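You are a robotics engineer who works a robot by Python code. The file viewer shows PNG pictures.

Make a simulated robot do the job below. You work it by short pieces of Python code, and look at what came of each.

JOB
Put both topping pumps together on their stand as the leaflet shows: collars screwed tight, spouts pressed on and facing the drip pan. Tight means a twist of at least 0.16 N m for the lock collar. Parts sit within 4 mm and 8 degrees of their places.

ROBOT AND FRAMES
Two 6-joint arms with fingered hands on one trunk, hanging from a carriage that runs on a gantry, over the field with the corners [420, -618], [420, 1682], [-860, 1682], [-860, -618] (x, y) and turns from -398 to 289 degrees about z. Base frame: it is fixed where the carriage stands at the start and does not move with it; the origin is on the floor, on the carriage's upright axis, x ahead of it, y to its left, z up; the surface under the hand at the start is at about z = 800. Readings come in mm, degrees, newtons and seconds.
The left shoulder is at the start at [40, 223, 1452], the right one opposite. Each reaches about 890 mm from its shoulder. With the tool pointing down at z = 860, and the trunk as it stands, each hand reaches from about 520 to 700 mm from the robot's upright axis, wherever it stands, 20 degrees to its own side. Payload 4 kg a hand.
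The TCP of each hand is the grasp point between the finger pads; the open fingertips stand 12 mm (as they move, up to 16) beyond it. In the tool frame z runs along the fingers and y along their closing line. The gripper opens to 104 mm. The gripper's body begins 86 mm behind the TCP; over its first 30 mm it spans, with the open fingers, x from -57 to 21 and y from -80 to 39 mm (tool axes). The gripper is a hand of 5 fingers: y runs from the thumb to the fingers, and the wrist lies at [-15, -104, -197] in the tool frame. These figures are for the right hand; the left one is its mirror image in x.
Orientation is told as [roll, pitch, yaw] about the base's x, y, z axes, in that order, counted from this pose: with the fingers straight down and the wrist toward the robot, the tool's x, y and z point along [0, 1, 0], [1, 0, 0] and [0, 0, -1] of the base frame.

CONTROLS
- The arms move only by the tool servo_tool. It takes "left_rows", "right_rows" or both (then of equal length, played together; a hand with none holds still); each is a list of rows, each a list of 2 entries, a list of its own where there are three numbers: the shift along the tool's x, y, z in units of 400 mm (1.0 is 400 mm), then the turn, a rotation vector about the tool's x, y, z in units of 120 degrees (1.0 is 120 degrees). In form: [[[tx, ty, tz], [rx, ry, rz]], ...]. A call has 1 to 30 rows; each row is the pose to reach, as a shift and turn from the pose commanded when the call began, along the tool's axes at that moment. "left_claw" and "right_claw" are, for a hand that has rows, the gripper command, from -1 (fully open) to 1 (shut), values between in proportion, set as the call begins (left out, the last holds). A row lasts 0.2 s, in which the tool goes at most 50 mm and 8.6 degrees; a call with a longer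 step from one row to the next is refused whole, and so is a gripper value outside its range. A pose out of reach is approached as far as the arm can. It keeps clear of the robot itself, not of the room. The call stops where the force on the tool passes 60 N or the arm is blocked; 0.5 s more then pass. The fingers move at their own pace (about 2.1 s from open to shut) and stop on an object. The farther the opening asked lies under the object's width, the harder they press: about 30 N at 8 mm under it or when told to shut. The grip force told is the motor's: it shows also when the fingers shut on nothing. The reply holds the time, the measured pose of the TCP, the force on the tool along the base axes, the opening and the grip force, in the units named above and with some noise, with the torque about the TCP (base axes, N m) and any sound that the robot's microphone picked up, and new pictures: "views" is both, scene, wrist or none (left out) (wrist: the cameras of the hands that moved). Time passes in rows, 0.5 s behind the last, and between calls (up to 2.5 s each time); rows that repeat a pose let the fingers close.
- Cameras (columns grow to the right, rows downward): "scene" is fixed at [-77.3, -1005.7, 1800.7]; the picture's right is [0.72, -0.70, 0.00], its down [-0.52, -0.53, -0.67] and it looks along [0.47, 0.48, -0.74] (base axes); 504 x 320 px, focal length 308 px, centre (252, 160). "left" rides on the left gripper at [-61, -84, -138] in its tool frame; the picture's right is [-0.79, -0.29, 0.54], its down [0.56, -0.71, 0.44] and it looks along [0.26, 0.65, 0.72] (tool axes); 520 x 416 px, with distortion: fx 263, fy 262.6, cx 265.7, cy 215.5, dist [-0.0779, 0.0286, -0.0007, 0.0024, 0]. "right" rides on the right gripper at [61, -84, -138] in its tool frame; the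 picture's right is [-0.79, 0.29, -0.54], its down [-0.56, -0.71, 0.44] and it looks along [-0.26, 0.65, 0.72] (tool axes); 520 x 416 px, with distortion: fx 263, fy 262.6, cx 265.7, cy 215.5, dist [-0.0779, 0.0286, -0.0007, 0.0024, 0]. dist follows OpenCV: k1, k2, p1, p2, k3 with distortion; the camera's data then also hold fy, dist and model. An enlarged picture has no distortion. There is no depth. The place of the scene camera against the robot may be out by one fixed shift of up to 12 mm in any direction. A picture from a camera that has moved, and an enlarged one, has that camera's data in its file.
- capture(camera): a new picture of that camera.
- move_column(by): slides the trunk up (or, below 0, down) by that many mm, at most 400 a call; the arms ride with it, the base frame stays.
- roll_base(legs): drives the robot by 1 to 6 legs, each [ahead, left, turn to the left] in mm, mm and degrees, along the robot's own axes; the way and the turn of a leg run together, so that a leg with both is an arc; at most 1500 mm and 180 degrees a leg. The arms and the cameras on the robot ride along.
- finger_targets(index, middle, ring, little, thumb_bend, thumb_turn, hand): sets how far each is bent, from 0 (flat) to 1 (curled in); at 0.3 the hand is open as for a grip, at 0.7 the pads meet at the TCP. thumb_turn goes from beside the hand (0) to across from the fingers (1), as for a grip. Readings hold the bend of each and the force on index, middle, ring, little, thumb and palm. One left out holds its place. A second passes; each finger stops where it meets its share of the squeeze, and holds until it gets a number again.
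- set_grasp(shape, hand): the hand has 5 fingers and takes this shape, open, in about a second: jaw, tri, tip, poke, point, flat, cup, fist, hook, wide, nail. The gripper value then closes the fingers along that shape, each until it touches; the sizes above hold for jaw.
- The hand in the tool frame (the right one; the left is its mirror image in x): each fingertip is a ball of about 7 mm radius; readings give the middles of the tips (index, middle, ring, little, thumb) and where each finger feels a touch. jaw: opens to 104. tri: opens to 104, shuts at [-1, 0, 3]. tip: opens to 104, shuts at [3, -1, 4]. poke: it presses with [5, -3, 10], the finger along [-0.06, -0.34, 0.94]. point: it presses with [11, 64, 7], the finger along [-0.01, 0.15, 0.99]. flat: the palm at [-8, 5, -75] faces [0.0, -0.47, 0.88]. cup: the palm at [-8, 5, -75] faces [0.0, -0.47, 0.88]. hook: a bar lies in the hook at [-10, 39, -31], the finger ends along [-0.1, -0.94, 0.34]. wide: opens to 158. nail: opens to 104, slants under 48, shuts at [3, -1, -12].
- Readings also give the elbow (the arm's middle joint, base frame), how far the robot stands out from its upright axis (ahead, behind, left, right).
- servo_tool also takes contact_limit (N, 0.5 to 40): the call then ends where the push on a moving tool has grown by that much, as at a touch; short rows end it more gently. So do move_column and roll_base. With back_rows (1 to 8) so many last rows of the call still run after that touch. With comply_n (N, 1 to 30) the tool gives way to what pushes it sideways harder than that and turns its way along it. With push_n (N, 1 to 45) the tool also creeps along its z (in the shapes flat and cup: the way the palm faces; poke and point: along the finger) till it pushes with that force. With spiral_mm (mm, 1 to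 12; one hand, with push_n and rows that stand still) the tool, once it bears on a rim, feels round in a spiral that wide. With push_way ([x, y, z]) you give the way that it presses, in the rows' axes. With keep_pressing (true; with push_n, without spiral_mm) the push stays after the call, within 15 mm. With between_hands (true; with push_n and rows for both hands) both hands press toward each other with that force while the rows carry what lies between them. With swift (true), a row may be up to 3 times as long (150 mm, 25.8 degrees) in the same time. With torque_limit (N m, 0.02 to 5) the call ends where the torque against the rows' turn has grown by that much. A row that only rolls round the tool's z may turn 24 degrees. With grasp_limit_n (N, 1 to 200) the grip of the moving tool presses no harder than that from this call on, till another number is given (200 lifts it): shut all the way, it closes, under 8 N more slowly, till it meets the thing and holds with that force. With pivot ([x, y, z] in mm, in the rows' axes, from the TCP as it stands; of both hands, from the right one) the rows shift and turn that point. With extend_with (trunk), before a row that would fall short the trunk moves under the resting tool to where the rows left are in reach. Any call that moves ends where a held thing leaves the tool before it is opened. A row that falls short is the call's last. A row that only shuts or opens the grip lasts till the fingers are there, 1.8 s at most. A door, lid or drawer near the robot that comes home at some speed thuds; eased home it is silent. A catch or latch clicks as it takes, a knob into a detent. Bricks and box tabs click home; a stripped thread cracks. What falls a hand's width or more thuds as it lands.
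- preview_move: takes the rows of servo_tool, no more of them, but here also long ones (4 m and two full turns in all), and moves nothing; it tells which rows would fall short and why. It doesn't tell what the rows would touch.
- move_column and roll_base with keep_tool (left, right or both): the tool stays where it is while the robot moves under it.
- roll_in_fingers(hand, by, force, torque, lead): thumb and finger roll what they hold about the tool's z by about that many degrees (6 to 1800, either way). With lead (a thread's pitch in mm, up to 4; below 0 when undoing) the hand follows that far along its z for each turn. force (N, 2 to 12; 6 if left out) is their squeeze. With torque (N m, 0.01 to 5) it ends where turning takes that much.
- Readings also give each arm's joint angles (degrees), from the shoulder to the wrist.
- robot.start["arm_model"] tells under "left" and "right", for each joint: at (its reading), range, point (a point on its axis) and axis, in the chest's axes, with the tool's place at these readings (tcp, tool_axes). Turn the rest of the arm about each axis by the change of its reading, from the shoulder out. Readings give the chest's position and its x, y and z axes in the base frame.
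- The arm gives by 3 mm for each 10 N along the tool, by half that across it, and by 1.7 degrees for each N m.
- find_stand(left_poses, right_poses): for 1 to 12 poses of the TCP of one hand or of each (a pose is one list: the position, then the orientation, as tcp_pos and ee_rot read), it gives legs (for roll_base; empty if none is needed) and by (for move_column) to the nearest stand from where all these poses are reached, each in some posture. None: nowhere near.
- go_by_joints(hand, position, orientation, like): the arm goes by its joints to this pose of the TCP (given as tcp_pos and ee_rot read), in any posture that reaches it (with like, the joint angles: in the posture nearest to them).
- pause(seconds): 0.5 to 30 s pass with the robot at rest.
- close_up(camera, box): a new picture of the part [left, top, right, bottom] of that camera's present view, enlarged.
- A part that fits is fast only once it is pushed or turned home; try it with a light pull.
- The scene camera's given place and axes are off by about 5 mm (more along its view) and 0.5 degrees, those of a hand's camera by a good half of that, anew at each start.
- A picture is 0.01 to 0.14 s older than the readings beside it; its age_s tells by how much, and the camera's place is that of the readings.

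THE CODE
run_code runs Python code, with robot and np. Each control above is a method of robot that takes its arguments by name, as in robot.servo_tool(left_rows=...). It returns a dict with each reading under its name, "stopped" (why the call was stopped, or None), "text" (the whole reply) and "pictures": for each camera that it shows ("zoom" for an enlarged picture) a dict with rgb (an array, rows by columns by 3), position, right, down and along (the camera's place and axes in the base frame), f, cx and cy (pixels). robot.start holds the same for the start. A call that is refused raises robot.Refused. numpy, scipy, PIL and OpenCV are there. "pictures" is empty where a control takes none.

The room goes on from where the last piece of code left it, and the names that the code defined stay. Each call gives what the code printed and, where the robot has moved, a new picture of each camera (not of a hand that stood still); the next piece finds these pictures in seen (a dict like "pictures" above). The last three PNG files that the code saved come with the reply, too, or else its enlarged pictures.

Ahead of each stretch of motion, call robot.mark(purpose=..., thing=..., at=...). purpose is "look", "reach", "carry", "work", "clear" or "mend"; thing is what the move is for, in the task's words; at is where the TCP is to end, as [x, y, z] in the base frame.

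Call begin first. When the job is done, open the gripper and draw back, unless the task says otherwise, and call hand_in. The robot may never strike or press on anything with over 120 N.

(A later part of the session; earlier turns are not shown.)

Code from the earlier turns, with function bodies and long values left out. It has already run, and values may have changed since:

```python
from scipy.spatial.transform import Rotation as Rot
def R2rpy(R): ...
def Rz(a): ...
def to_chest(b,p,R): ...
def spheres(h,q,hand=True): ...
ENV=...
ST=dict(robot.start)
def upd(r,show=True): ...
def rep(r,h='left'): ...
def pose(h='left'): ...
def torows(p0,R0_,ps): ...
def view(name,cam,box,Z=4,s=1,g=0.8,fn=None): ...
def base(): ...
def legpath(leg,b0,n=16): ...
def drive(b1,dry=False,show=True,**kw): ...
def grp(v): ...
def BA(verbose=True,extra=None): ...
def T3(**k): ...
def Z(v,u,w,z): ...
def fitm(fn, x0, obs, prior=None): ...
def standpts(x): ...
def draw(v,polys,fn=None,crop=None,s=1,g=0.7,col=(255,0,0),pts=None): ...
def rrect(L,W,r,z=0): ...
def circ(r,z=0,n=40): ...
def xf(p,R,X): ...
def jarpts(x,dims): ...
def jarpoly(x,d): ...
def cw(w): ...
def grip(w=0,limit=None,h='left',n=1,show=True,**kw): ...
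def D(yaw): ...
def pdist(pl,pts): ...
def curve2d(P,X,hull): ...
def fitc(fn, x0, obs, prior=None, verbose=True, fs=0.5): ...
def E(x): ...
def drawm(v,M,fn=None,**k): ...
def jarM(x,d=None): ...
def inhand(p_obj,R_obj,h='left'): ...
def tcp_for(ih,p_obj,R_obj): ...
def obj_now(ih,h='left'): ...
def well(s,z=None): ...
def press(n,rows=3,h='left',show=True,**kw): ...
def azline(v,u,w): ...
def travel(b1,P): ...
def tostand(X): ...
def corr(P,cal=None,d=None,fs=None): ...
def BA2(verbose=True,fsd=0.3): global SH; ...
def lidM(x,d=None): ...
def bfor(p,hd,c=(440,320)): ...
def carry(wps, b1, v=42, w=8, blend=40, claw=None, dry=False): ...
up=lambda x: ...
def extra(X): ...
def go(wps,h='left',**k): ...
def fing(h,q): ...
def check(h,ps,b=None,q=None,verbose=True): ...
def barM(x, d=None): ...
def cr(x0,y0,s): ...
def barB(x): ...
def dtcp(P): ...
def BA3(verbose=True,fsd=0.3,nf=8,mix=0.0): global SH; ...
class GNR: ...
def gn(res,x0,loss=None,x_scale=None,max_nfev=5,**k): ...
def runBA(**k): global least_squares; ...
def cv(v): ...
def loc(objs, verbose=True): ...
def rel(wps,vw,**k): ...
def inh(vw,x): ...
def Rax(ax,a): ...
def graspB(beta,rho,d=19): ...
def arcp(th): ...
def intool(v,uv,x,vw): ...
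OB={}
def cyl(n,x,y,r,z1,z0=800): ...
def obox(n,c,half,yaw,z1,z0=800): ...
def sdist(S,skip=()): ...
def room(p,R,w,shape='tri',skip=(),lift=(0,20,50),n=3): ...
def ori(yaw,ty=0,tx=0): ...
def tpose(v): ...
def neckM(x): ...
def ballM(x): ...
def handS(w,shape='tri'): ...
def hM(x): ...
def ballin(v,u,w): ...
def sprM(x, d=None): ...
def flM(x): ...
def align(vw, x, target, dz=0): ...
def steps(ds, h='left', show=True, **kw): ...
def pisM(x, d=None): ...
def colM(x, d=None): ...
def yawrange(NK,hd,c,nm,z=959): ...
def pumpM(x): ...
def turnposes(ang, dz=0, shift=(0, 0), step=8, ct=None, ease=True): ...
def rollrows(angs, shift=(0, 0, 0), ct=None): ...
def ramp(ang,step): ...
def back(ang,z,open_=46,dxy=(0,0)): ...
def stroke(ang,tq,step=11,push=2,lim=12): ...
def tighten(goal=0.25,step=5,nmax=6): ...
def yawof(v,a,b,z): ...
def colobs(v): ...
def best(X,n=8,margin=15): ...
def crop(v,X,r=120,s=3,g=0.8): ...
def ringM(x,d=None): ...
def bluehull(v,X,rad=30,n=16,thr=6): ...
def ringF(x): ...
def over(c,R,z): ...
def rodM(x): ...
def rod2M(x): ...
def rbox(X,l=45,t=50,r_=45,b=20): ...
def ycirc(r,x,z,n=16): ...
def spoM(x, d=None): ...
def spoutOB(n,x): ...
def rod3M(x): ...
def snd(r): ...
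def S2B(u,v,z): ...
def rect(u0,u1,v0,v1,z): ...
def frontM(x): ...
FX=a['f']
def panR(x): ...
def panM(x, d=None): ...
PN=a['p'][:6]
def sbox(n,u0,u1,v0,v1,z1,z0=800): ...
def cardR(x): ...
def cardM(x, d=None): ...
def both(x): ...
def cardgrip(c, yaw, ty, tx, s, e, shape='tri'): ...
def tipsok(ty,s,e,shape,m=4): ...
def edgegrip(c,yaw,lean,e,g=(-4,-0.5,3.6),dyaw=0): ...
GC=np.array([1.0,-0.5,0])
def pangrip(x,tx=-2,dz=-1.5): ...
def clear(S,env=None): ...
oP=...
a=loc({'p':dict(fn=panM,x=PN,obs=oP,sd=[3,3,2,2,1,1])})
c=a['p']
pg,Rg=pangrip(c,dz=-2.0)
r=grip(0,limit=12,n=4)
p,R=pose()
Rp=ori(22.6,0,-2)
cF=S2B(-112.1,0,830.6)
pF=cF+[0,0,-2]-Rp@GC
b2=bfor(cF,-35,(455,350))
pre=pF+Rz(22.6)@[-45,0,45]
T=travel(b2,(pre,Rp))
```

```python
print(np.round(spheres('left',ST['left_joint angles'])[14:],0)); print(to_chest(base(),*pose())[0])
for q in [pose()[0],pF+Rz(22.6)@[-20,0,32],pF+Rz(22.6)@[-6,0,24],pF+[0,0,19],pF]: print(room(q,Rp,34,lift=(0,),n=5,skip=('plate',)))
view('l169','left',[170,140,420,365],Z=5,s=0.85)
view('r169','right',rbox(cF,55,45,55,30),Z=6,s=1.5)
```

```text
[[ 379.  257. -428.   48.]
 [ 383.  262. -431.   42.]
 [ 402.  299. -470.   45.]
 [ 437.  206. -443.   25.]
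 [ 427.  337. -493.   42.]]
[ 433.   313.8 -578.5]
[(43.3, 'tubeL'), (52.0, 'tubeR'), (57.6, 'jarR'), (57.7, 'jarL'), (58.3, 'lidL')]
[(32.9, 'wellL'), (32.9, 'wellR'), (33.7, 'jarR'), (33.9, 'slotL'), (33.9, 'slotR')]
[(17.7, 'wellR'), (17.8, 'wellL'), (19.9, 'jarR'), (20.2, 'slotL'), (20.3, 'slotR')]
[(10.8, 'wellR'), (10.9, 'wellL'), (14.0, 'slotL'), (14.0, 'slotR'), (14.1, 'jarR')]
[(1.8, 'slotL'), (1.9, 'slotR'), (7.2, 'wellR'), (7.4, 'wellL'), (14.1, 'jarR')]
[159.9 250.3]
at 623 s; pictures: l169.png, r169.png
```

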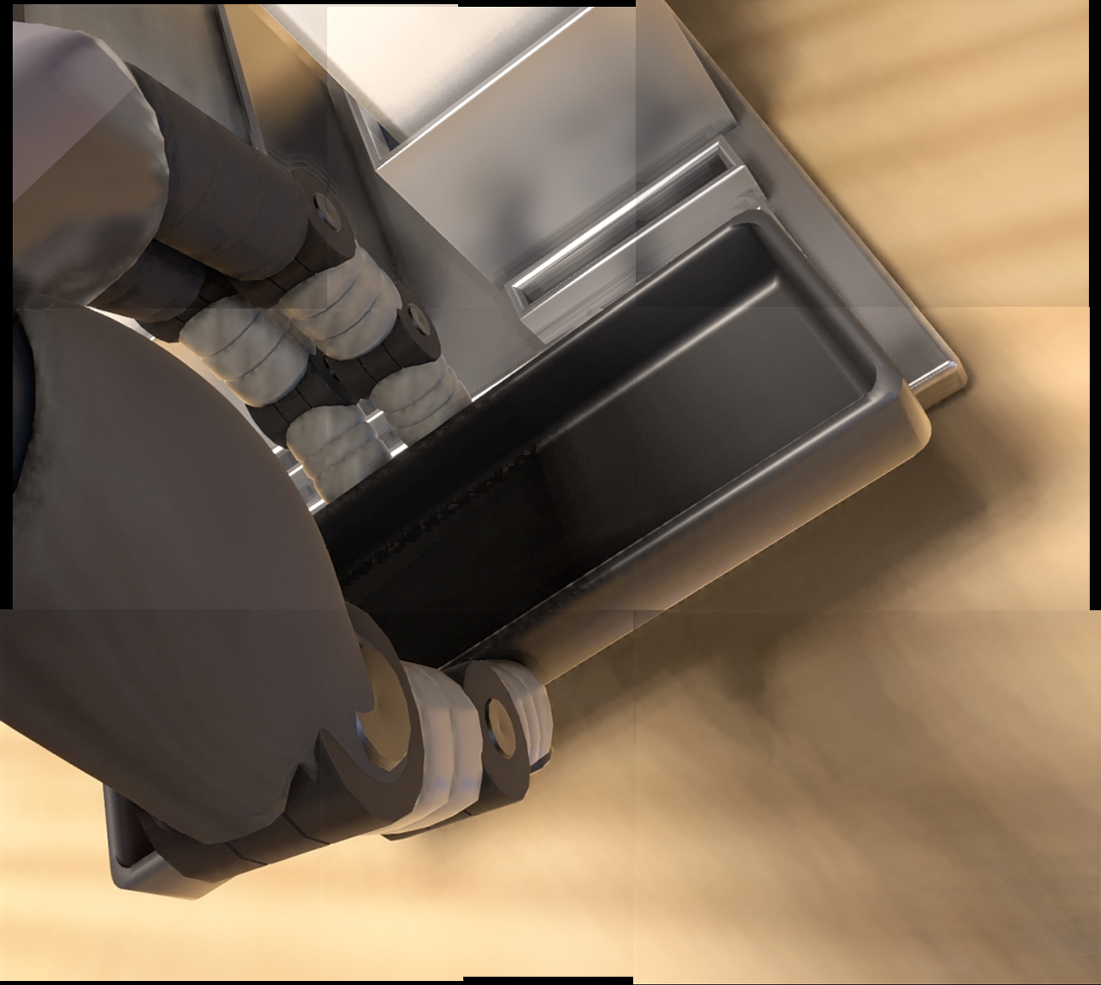

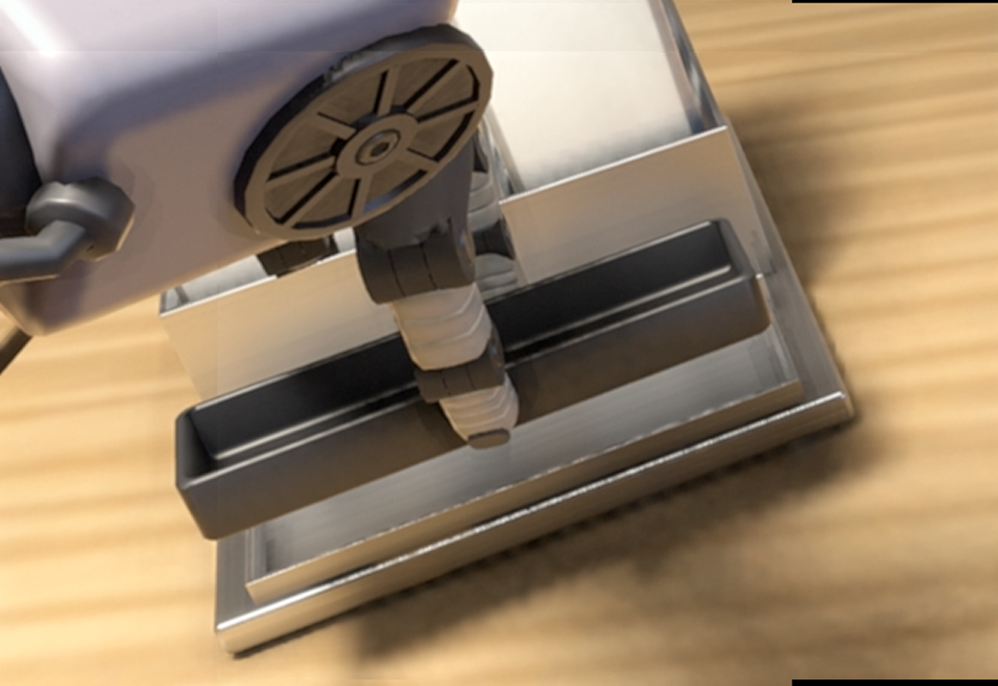

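```python
FM=frontM(FX); FM.update(PwRfr=np.array([S2B(-60,-79.8,864.7)]),PwRfr0=np.array([S2B(-60,-79.8,FX[5])]),PPfl0=np.array([S2B(FX[6],FX[8],FX[5])]),PPfr0=np.array([S2B(FX[6],-FX[8],FX[5])]))
C0=S2B(-95,0,0)
def standT(x,X): return (np.atleast_2d(X)-C0)@Rz(x[3]).T+C0+np.array(x[:3])
def standM(x): return {k:standT(x,v) for k,v in FM.items()}
def pts(v,**k): return [(v,'P'+n,[p]) for n,p in k.items()]
oT=pts('l169',Rbl=(505,289),Rfl=(525,315),Rbr=(724,137),Rfr=(746,166),wRfl=(378,170))+pts('r169',wLfl=(161,314),wRfl=(500,203),wRfr=(728,126),Pfl=(249,585),Pfr=(800,380),Pfl0=(255,601))
oP=[('l169','H',[(750,207),(765,210),(830,290),(900,372),(930,420),(928,445),(800,527),(670,607),(550,683),(225,882),(195,897),(125,890),(112,875),(104,790),(480,395),(600,311),(735,215)]),
('r169','H',[(720,218),(732,228),(757,275),(770,320),(760,332),(640,376),(530,417),(420,460),(300,506),(215,539),(203,534),(177,485),(175,425),(185,410),(300,367),(390,335),(510,291),(620,251),(710,219)])]
p,R=pose()
a=loc({'p':dict(fn=panM,x=np.r_[p+[0,1,2],-67,0,0],obs=oP),'st':dict(fn=standM,x=[0,0,0,0],obs=oT,sd=[2,2,1,1])})
M={**panM(a['p']),**{k:v for k,v in standM(a['st']).items() if k[0]!='P'}}
drawm('l169',M,'a.png',crop=[80,80,1000,920]); drawm('r169',M,'b.png',crop=[140,100,900,680],s=1.3)
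print(tpose('l169')[0],R2rpy(tpose('l169')[1]),p)
```

```text
p [362.9, 4.32, 876.12, -65.6, -2.77, -0.16] sd [0.64, 0.61, 0.58, 0.24, 0.53, 0.24]
st [0.7, -0.38, 0.23, -0.19] sd [0.78, 0.68, 0.64, 0.21]
[362.9   4.8 873.6] [-0.1 -1.9 23. ] [362.1   5.  873.8]
at 623 s; pictures: a.png, b.png
```

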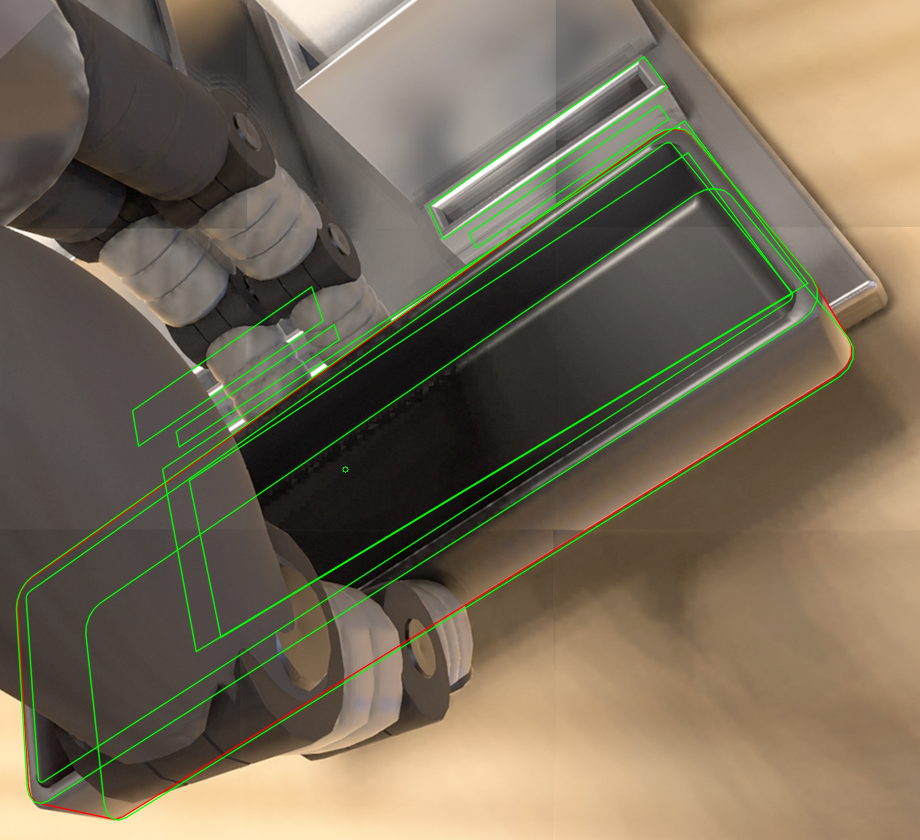

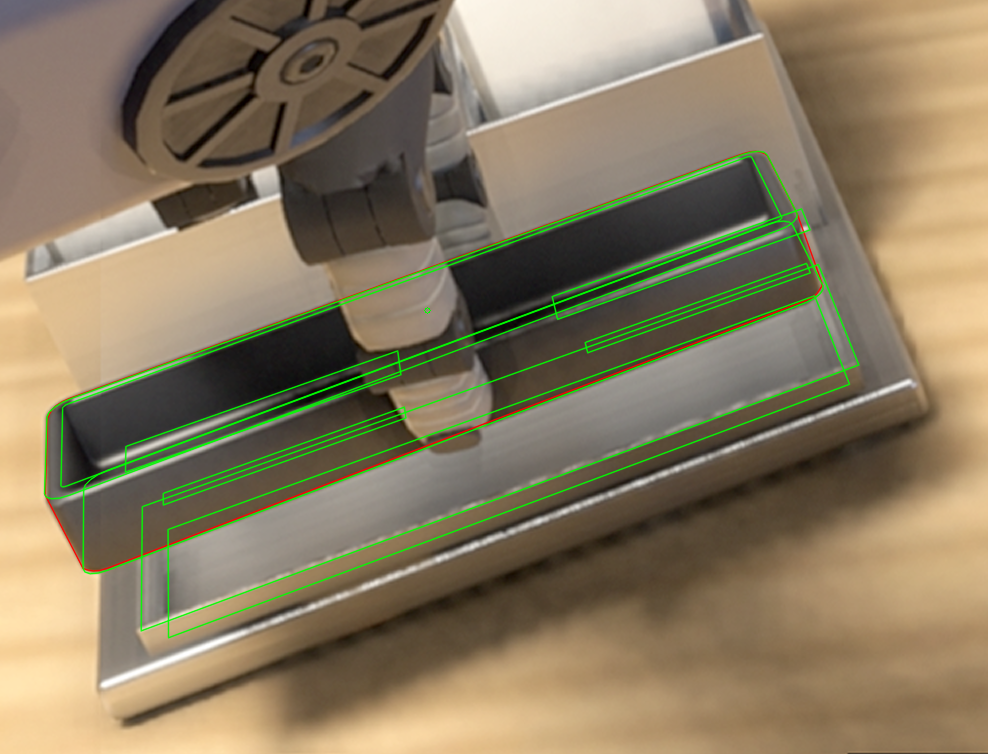

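```python
def aim(vw,x,Rfn,target,Rt_):
    # tool pose (frame of the view) that puts the held thing (pose x) at target with axes Rt_
    pt,Rt=tpose(vw); Q=Rt_@Rfn(x).T; return np.array(target,float)+Q@(pt-np.array(x[:3])),Q@Rt
def nocoarse(f,*A,**K):
    sv={k:ENV.pop(k) for k in list(ENV) if k[0]=='@'}
    try: return f(*A,**K)
    finally: ENV.update(sv)
tg=standT(a['st'],S2B(-112.15,0,830.4))[0]; Rn=panR([0,0,0,-67.4+a['st'][3],-1.2,0])
pF,RF=aim('l169',a['p'],panR,tg,Rn); print(pF,R2rpy(RF))
for dz in [12,3]: print(room(pF+[0,0,dz],RF,34,lift=(0,),n=4,skip=('plate',)))
r=nocoarse(rel,[(pF+Rz(22.6)@[-5,0,22],RF),(pF+[0,0,12],RF)],'l169',v=16,blend=8,acc=8,contact_limit=2.5)
view('l170','left',[170,140,420,365],Z=5,s=0.85)
view('r170','right',rbox(cF,55,45,55,30),Z=6,s=1.5)
```

```text
[402.9  22.2 828.2] [ 0.1 -3.5 21. ]
[(7.9, 'slotL'), (8.2, 'slotR'), (9.8, 'wellL'), (10.1, 'wellR')]
[(2.1, 'slotL'), (2.7, 'slotR'), (8.2, 'wellL'), (8.5, 'wellR')]
t 626.0 stop: None
  left [402.3, 22.4, 840.9] [0.2, -3.2, 20.9] F [0.7, 0.6, -0.5] T [0.03, 0.0, 0.0] w 34.8 g 11.6 ff [5.8, 6.5, 0.1, 0.0, 12.4, 0.0]
  | left_touch: [[-8.4, 20.6, 4.5], [9.6, 19.7, 3.8], -, -, [1.8, -20.8, 3.3]]
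  | left joints allow a turn about the tool's z of: [180.0, -100.0]
   err [ 0.2 -0.   0.6] ang 0.30
[159.9 250.3]
at 626 s; pictures: scene, left, l170.png, r170.png
```

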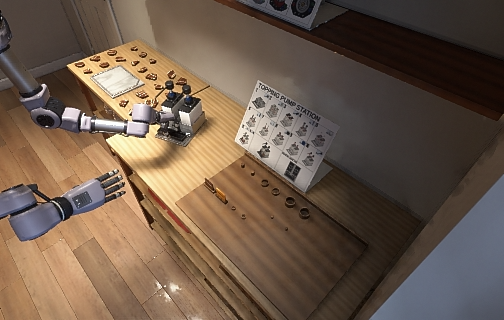

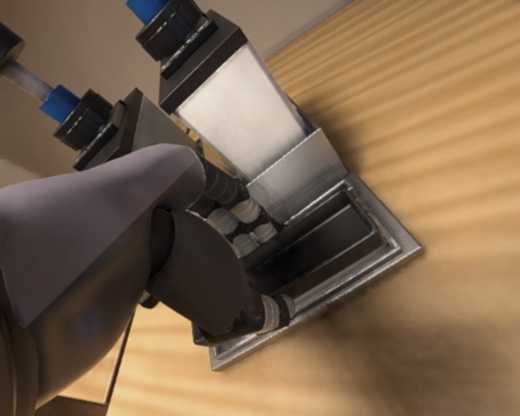

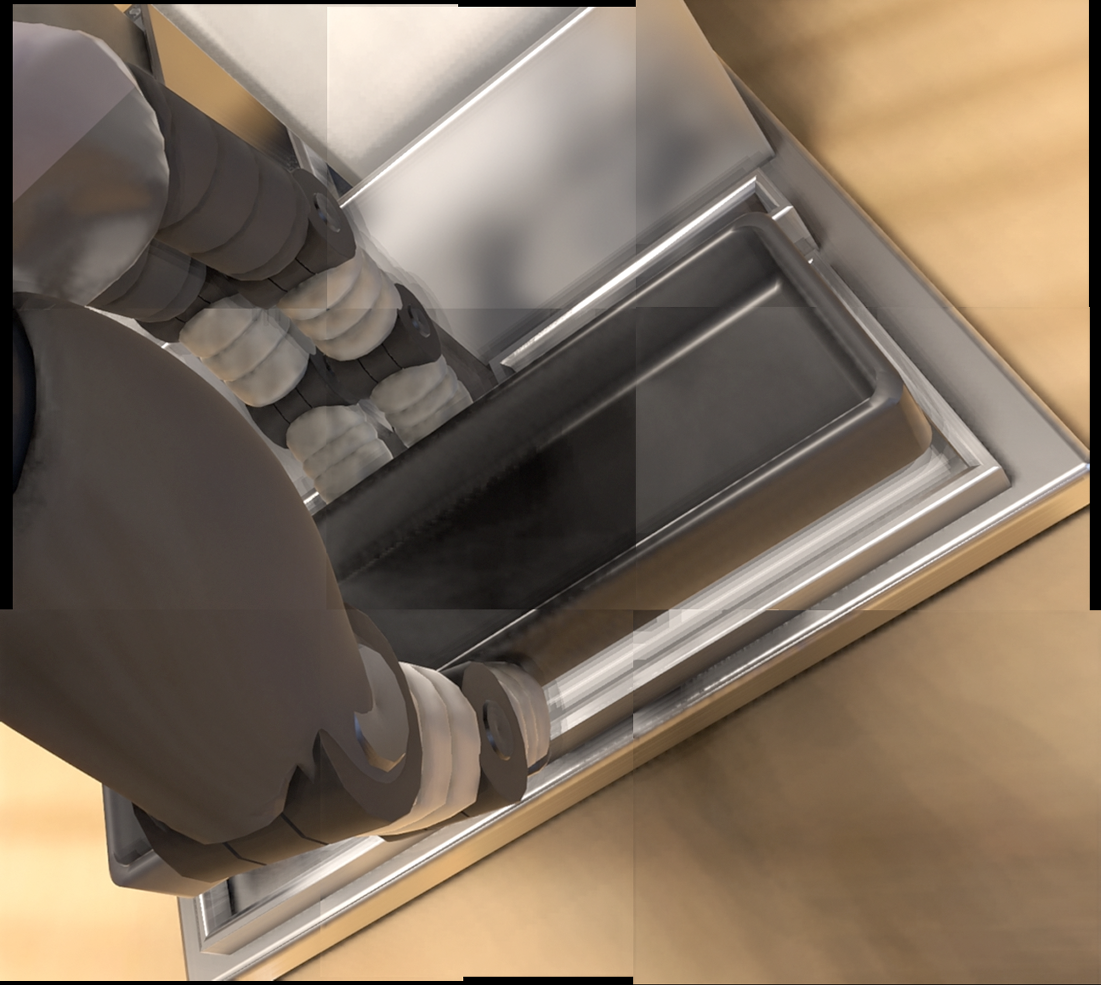

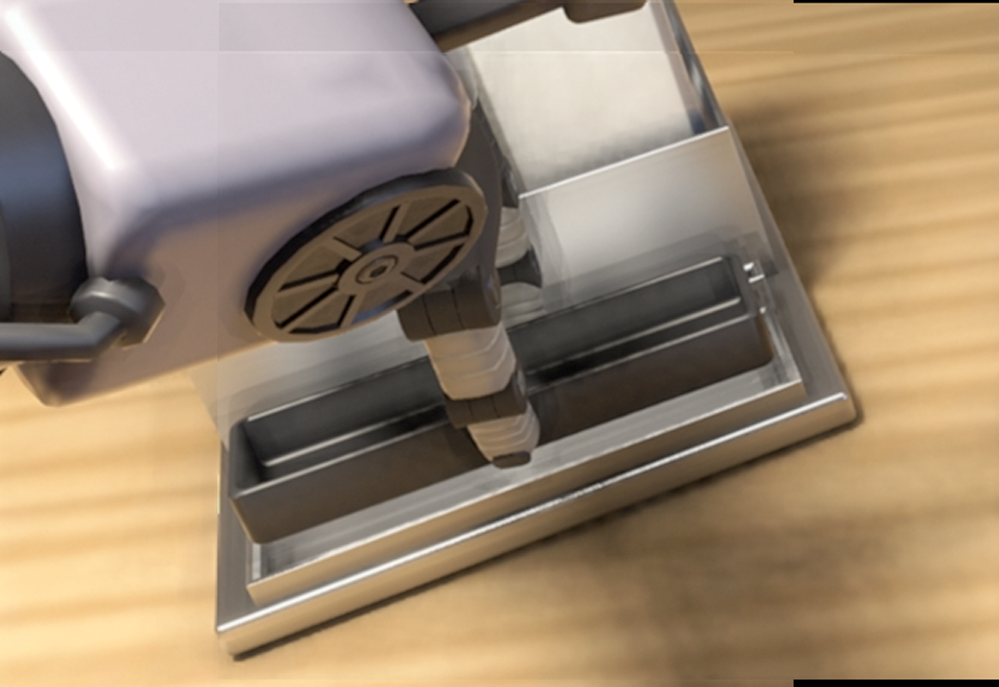

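```python
oT=pts('l170',Rbl=(492,362),Rbr=(760,167),Rfr=(793,207),Pfr=(1000,466),Pfr0=(1010,485),Pfl=(199,944),Pfl0=(213,955),wRfr0=(775,155),Pbr=(816,252))+pts('r170',wRfr=(728,127),Pfl=(249,585),Pfr=(801,381),Pfl0=(255,602))
oP=[('l170','H',[(752,211),(767,214),(830,293),(902,375),(931,423),(928,448),(800,529),(670,608),(550,685),(225,882),(195,897),(125,889),(112,874),(104,790),(480,397),(600,313),(735,219)]),
('r170','H',[(727,255),(738,263),(773,353),(764,364),(650,404),(545,442),(440,478),(340,513),(262,541),(251,537),(229,495),(230,428),(240,417),(330,384),(420,352),(530,316),(620,287),(715,256)])]
p,R=pose()
a=loc({'p':dict(fn=panM,x=np.r_[p+[0,0,2],-67.4,-1.4,0],obs=oP),'st':dict(fn=standM,x=[0,0,0,0],obs=oT,sd=[2,2,1,1])})
M={**panM(a['p']),**{k:v for k,v in standM(a['st']).items() if k[0]!='P'}}
drawm('l170',M,'a.png',crop=[80,120,1080,980]); drawm('r170',M,'b.png',crop=[180,200,900,680],s=1.3)
tg=standT(a['st'],S2B(-112.15,0,830.4))[0]; print(tg-a['p'][:3],(tg-a['p'][:3])@Rz(22.6),-67.4+a['st'][3]-a['p'][3])
```

```text
big res p r170 H [ 1.1  1.4  0.5 -0.1  0.1 -0.   0.4  0.6  0.3  0.3 -0.   0.4  0.2 -0.4 -0.9 -0.5 -0.1  0.3]
   big res st l170 PPfl0 [ 2.6 -0.6]
p [402.49, 22.04, 842.93, -67.73, -0.16, 0.54] sd [0.66, 0.63, 0.62, 0.26, 0.61, 0.26]
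st [0.13, 0.05, 0.36, -0.34] sd [0.67, 0.63, 0.59, 0.14]
[ -0.3   0.2 -12.2] [ -0.2   0.3 -12.2] -0.008116929741888157
at 626 s; pictures: a.png, b.png
```

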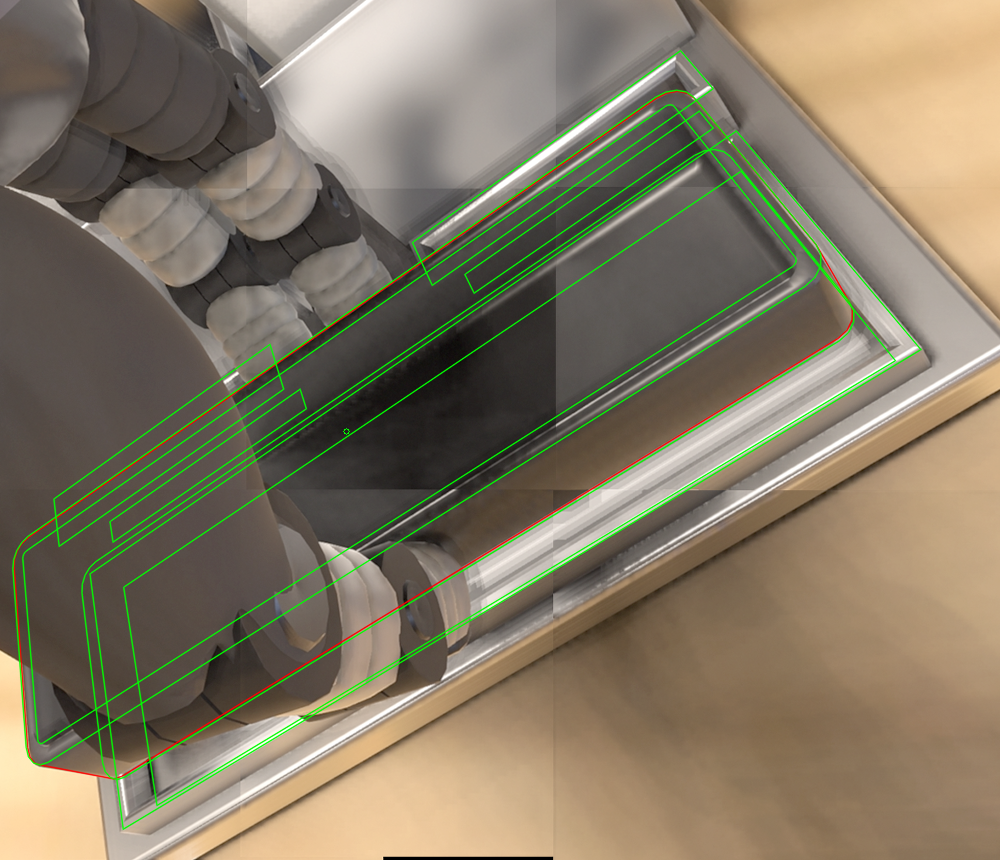

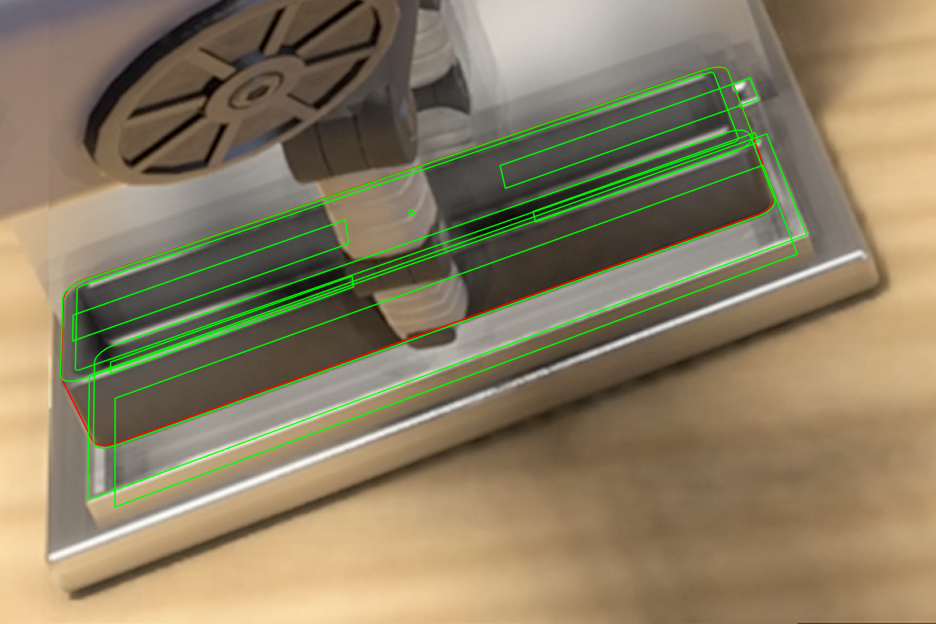

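```python
z0=pose()[0][2]; d=np.array([-0.3,0.2,0])
r=steps([d+[0,0,-z] for z in [2.5,5,7,9,11,12.5,13.5]],contact_limit=2.2); print(z0-pose()[0][2])
view('l171','left',[170,140,420,365],Z=5,s=0.85)
view('r171','right',rbox(cF,55,45,55,30),Z=6,s=1.5)
```

```text
t 627.2 stop: stopped in row 3 (left hand): the force on the tool changed by as much as was asked; the commanded pose now lies on the row's line, as far along as the tool got
  left [402.8, 20.6, 837.2] [0.1, -3.4, 20.8] F [-0.5, -0.3, -0.1] T [0.03, -0.01, 0.0] w 34.3 g 11.8 ff [5.7, 7.5, 0.0, 0.0, 12.4, 0.0]
  | left_touch: [[-7.7, 19.7, 4.9], [10.6, 18.7, 4.8], -, -, [1.1, -20.7, 2.5]]
  | left joints allow a turn about the tool's z of: [180.0, -100.0]
  | stopped in row 3 (left hand): the force on the tool changed by as much as was asked; the commanded pose now lies on the row's line, as far along as the tool got
3.699999999999932
[159.9 250.3]
at 627 s; pictures: scene, left, l171.png, r171.png
```

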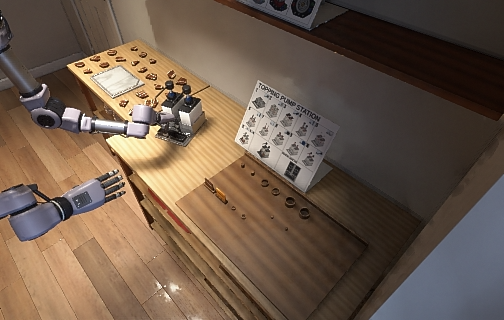

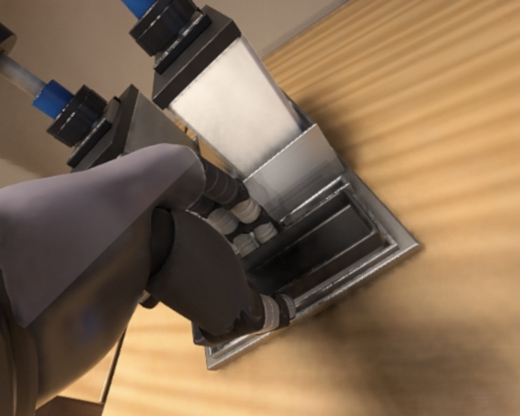

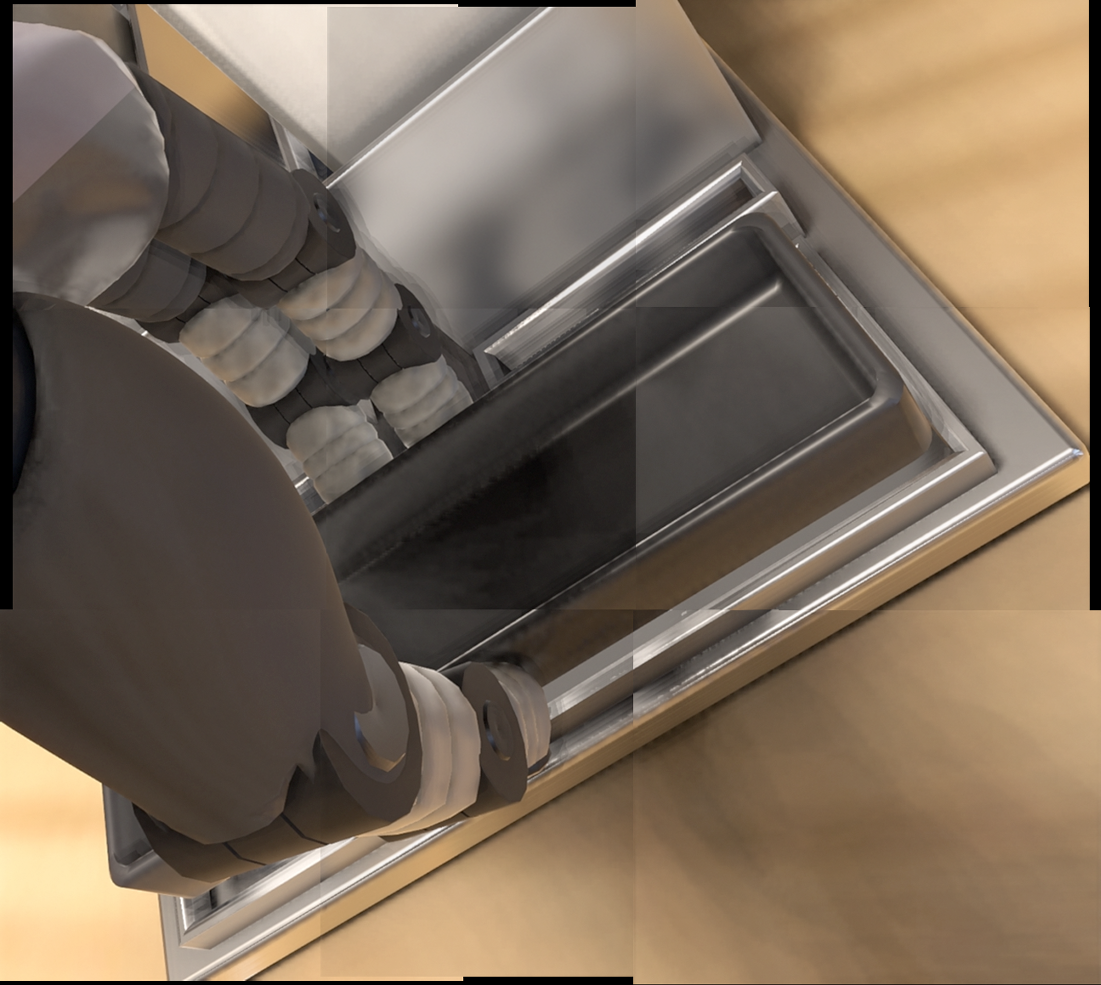

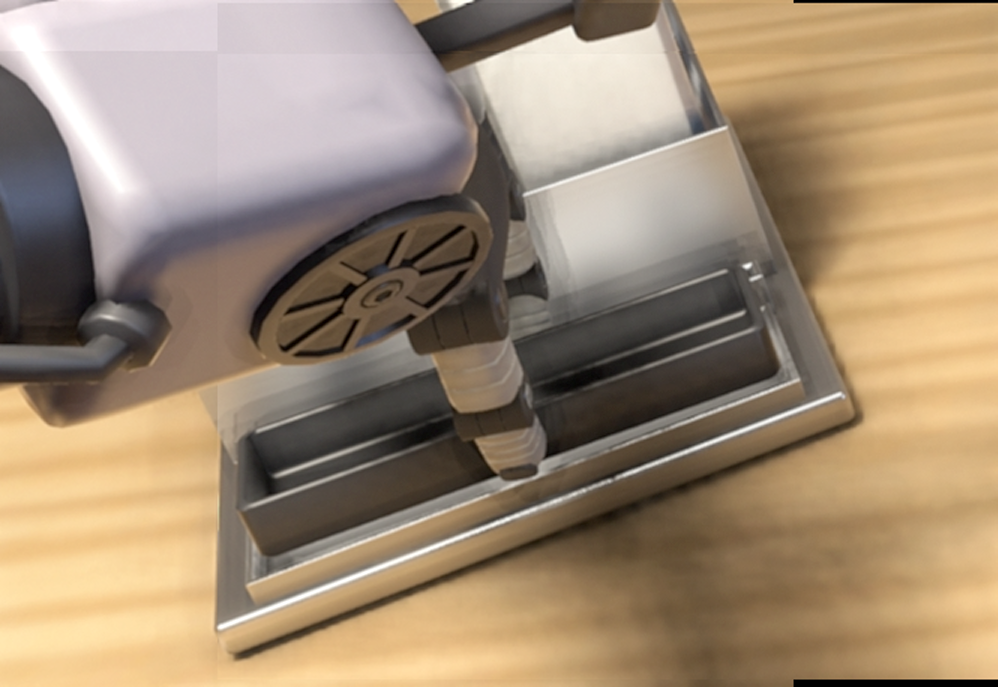

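```python
oT=pts('l171',Rbl=(476,348),Rbr=(746,152),Rfr=(779,192),Pfr=(986,452),Pfr0=(996,470),Pfl=(177,940),wRfr0=(761,140),Pbr=(802,238))+pts('r171',wRfr=(728,127),Pfl=(249,585),Pfr=(801,381),Pfl0=(255,602))
oP=[('l171','H',[(752,211),(767,214),(830,293),(902,375),(931,423),(928,448),(800,529),(670,608),(550,685),(225,882),(195,897),(125,889),(112,874),(104,790),(480,397),(600,313),(735,219)]),
('r171','H',[(733,267),(744,275),(780,365),(771,377),(655,417),(550,454),(445,491),(345,526),(268,555),(257,550),(236,507),(236,441),(246,430),(336,397),(426,365),(536,329),(626,300),(721,268)])]
p,R=pose()
a=loc({'p':dict(fn=panM,x=np.r_[p+[0,0,2],-67.4,-1.4,0],obs=oP),'st':dict(fn=standM,x=[0,0,0,0],obs=oT,sd=[2,2,1,1])})
tg=standT(a['st'],S2B(-112.15,0,830.4))[0]; print(tg-a['p'][:3],(tg-a['p'][:3])@Rz(22.6),-67.4+a['st'][3]-a['p'][3])
pt,Rt=tpose('l171'); print(np.round(tostand(xf(pt,Rt,np.array(ST['left_fingertips']))-a['st'][:3]),1))
print(np.round(tostand(panM(a['p'])['bot'][[2,7,12,17]]-a['st'][:3]),1))
view('l171b','left',[215,205,305,275],Z=6,s=1.8,g=0.6)
```

```text
big res p r171 H [ 0.9  1.2  0.1 -0.3  0.2  0.4  0.5  0.7 -0.1 -0.1  0.   0.2  0.2 -0.4 -0.8 -0.4  0.1  0.2]
   big res st l171 PPfl [1.4 0.1]
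p [402.27, 20.2, 839.04, -67.76, -0.03, 0.59] sd [0.67, 0.64, 0.61, 0.26, 0.62, 0.26]
st [0.91, -0.95, 0.19, -0.35] sd [0.67, 0.64, 0.58, 0.14]
[ 0.7  1.  -8.4] [ 1.1  0.6 -8.4] 0.012090507768206749
[[ -89.2   -8.7  834.5]
 [ -87.8    8.4  834.8]
 [-119.7   27.2  901.3]
 [-122.5   42.3  907.2]
 [-138.5    0.2  832.1]]
[[ -94.9  -69.2  820.5]
 [ -94.1   68.3  822. ]
 [-131.5   68.5  822. ]
 [-132.3  -69.   820.6]]
at 627 s; pictures: l171b.png
```

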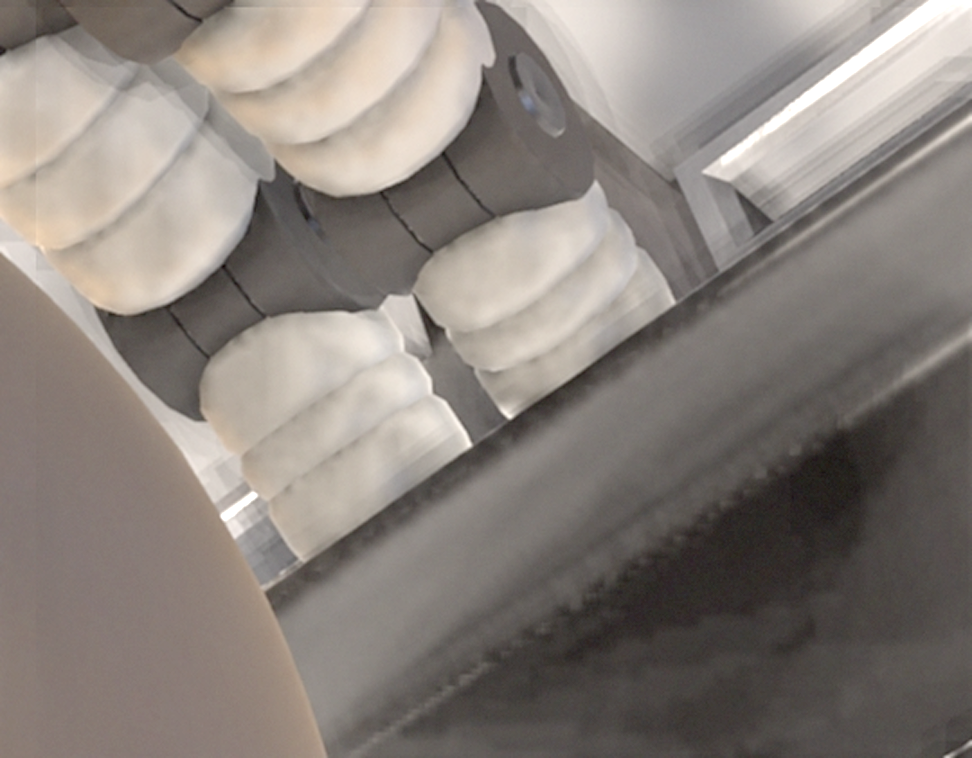

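```python
Rn=panR([0,0,0,-67.4+a['st'][3],-0.6,0.1])
pF,RF=aim('l171',a['p'],panR,tg,Rn); pt,Rt=tpose('l171'); p,R=pose(); d=pF-pt; Q=RF@Rt.T; print(d,np.degrees(Rot.from_matrix(Q).as_rotvec()))
ps=[(p+[d[0],d[1],-z],Q@R) for z in [0.5,2,3.5,5,6.5,8,9.5]]
r=upd(robot.servo_tool(left_rows=torows(p,R,ps),contact_limit=4)); print(p[2]-pose()[0][2])
view('l172','left',[170,140,420,365],Z=5,s=0.85)
view('r172','right',rbox(cF,55,45,55,30),Z=6,s=1.5)
```

```text
[ 0.7  1.  -8.5] [-0.7  0.3  0. ]
t 628.4 stop: stopped in row 4 (left hand): the force on the tool changed by as much as was asked; the commanded pose now lies on the row's line, as far along as the tool got
  left [402.4, 20.6, 837.0] [-0.3, -3.0, 20.6] F [-2.1, -2.6, 0.0] T [0.05, -0.05, -0.04] w 34.2 g 11.4 ff [5.6, 9.6, 0.0, 0.0, 12.6, 0.0]
  | left_touch: [[-8.1, 19.6, 3.8], [9.3, 18.6, 4.4], -, -, [0.9, -21.8, 3.0]]
  | left joints allow a turn about the tool's z of: [170.0, -100.0]
  | stopped in row 4 (left hand): the force on the tool changed by as much as was asked; the commanded pose now lies on the row's line, as far along as the tool got
0.20000000000004547
[159.8 250.2]
at 628 s; pictures: scene, l172.png, r172.png
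```

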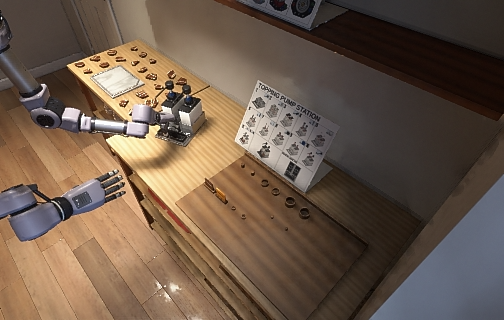

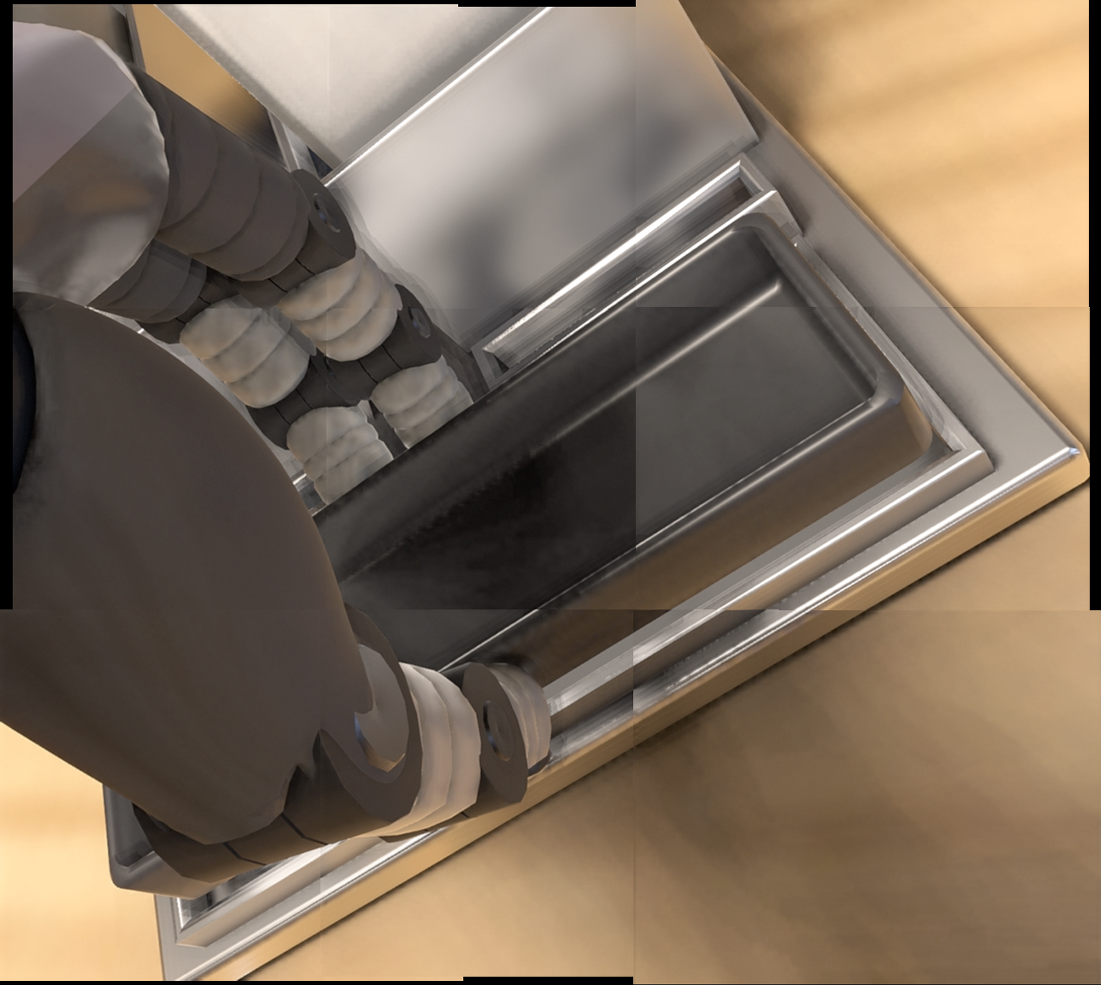

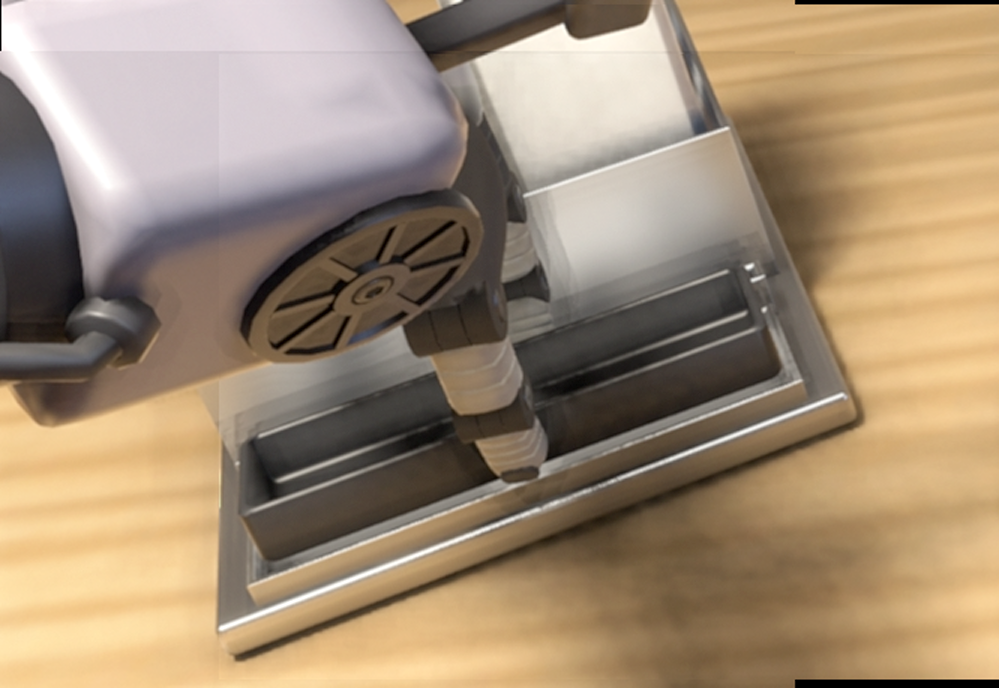

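```python
def ray(v,u,w):
    P=cv(v); d=P['along']+P['right']*(u-P['cx'])/P['f']+P['down']*(w-P['cy'])/P['f']; return P['position'],d/np.linalg.norm(d)
def intool(v,uv,x,vl=None):
    pt,Rt=tpose(vl or v); o,d=ray(v,*uv); o=Rt.T@(o-pt); d=Rt.T@d; return np.round(o+d*(x-o[0])/d[0],1)
for nm,l,lu,r_,ru in [('DIP w14','l142',(313,47),'r142',(555,485)),('DIP w28','l153',(374,105),'r153',(552,175)),('thumbIP w14','l142',(384,527),'r142',(301,527))]:
    X=T3([(l,*lu),(r_,*ru)]) if False else None
    o1,d1=ray(l,*lu); o2,d2=ray(r_,*ru); t=np.linalg.lstsq(np.c_[d1,-d2],o2-o1,rcond=None)[0]; X=(o1+t[0]*d1+o2+t[1]*d2)/2; pt,Rt=tpose(l); print(nm,np.round(Rt.T@(X-pt),1),np.round(np.linalg.norm(o1+t[0]*d1-o2-t[1]*d2),1))
for x in (-17,-19): print(x,'now PIP',intool('l172',(321,210),x),'DIP',intool('l172',(417,322),x),'| r142 PIP',intool('r142',(545,366),x,'l142'),'r153 PIP',intool('r153',(540,52),x,'l153'))
for x in (-10,): print('outline r142',[intool('r142',uv,x,'l142').tolist() for uv in [(583,368),(577,430),(587,485),(566,570),(545,290),(490,175),(475,140)]])
pt,Rt=tpose('l172'); print('well corners in tool',np.round((standT(a['st'],np.array([S2B(-60,12.2,864.7),S2B(-60,-12.2,864.7)]))-pt)@Rt,1))
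view('l172b','left',[160,130,290,270],Z=6,s=1.2,g=0.6)
view('s172','scene',[140,95,200,150],Z=6,s=1.6,g=0.7)
```

```text
DIP w14 [-15.2  20.7  -9.9] 0.2
DIP w28 [-16.2  28.6 -10.9] 0.2
thumbIP w14 [ -8.9 -28.6 -17.8] 0.1
-17 now PIP [-17.   40.1 -34.3] DIP [-17.   29.  -13.6] | r142 PIP [-17.   28.4 -33.6] r153 PIP [-17.   36.1 -34.9]
-19 now PIP [-19.   34.6 -38.8] DIP [-19.   23.9 -19.1] | r142 PIP [-19.   27.3 -33.9] r153 PIP [-19.   34.7 -35.2]
outline r142 [[-10.0, 40.3, -29.6], [-10.0, 33.2, -18.0], [-10.0, 30.2, -6.5], [-10.0, 17.7, 8.6], [-10.0, 39.4, -46.9], [-10.0, 38.4, -71.5], [-10.0, 38.5, -78.6]]
well corners in tool [[ 12.8  54.3 -26.7]
 [-11.5  54.9 -26.4]]
at 628 s; pictures: l172b.png, s172.png
```

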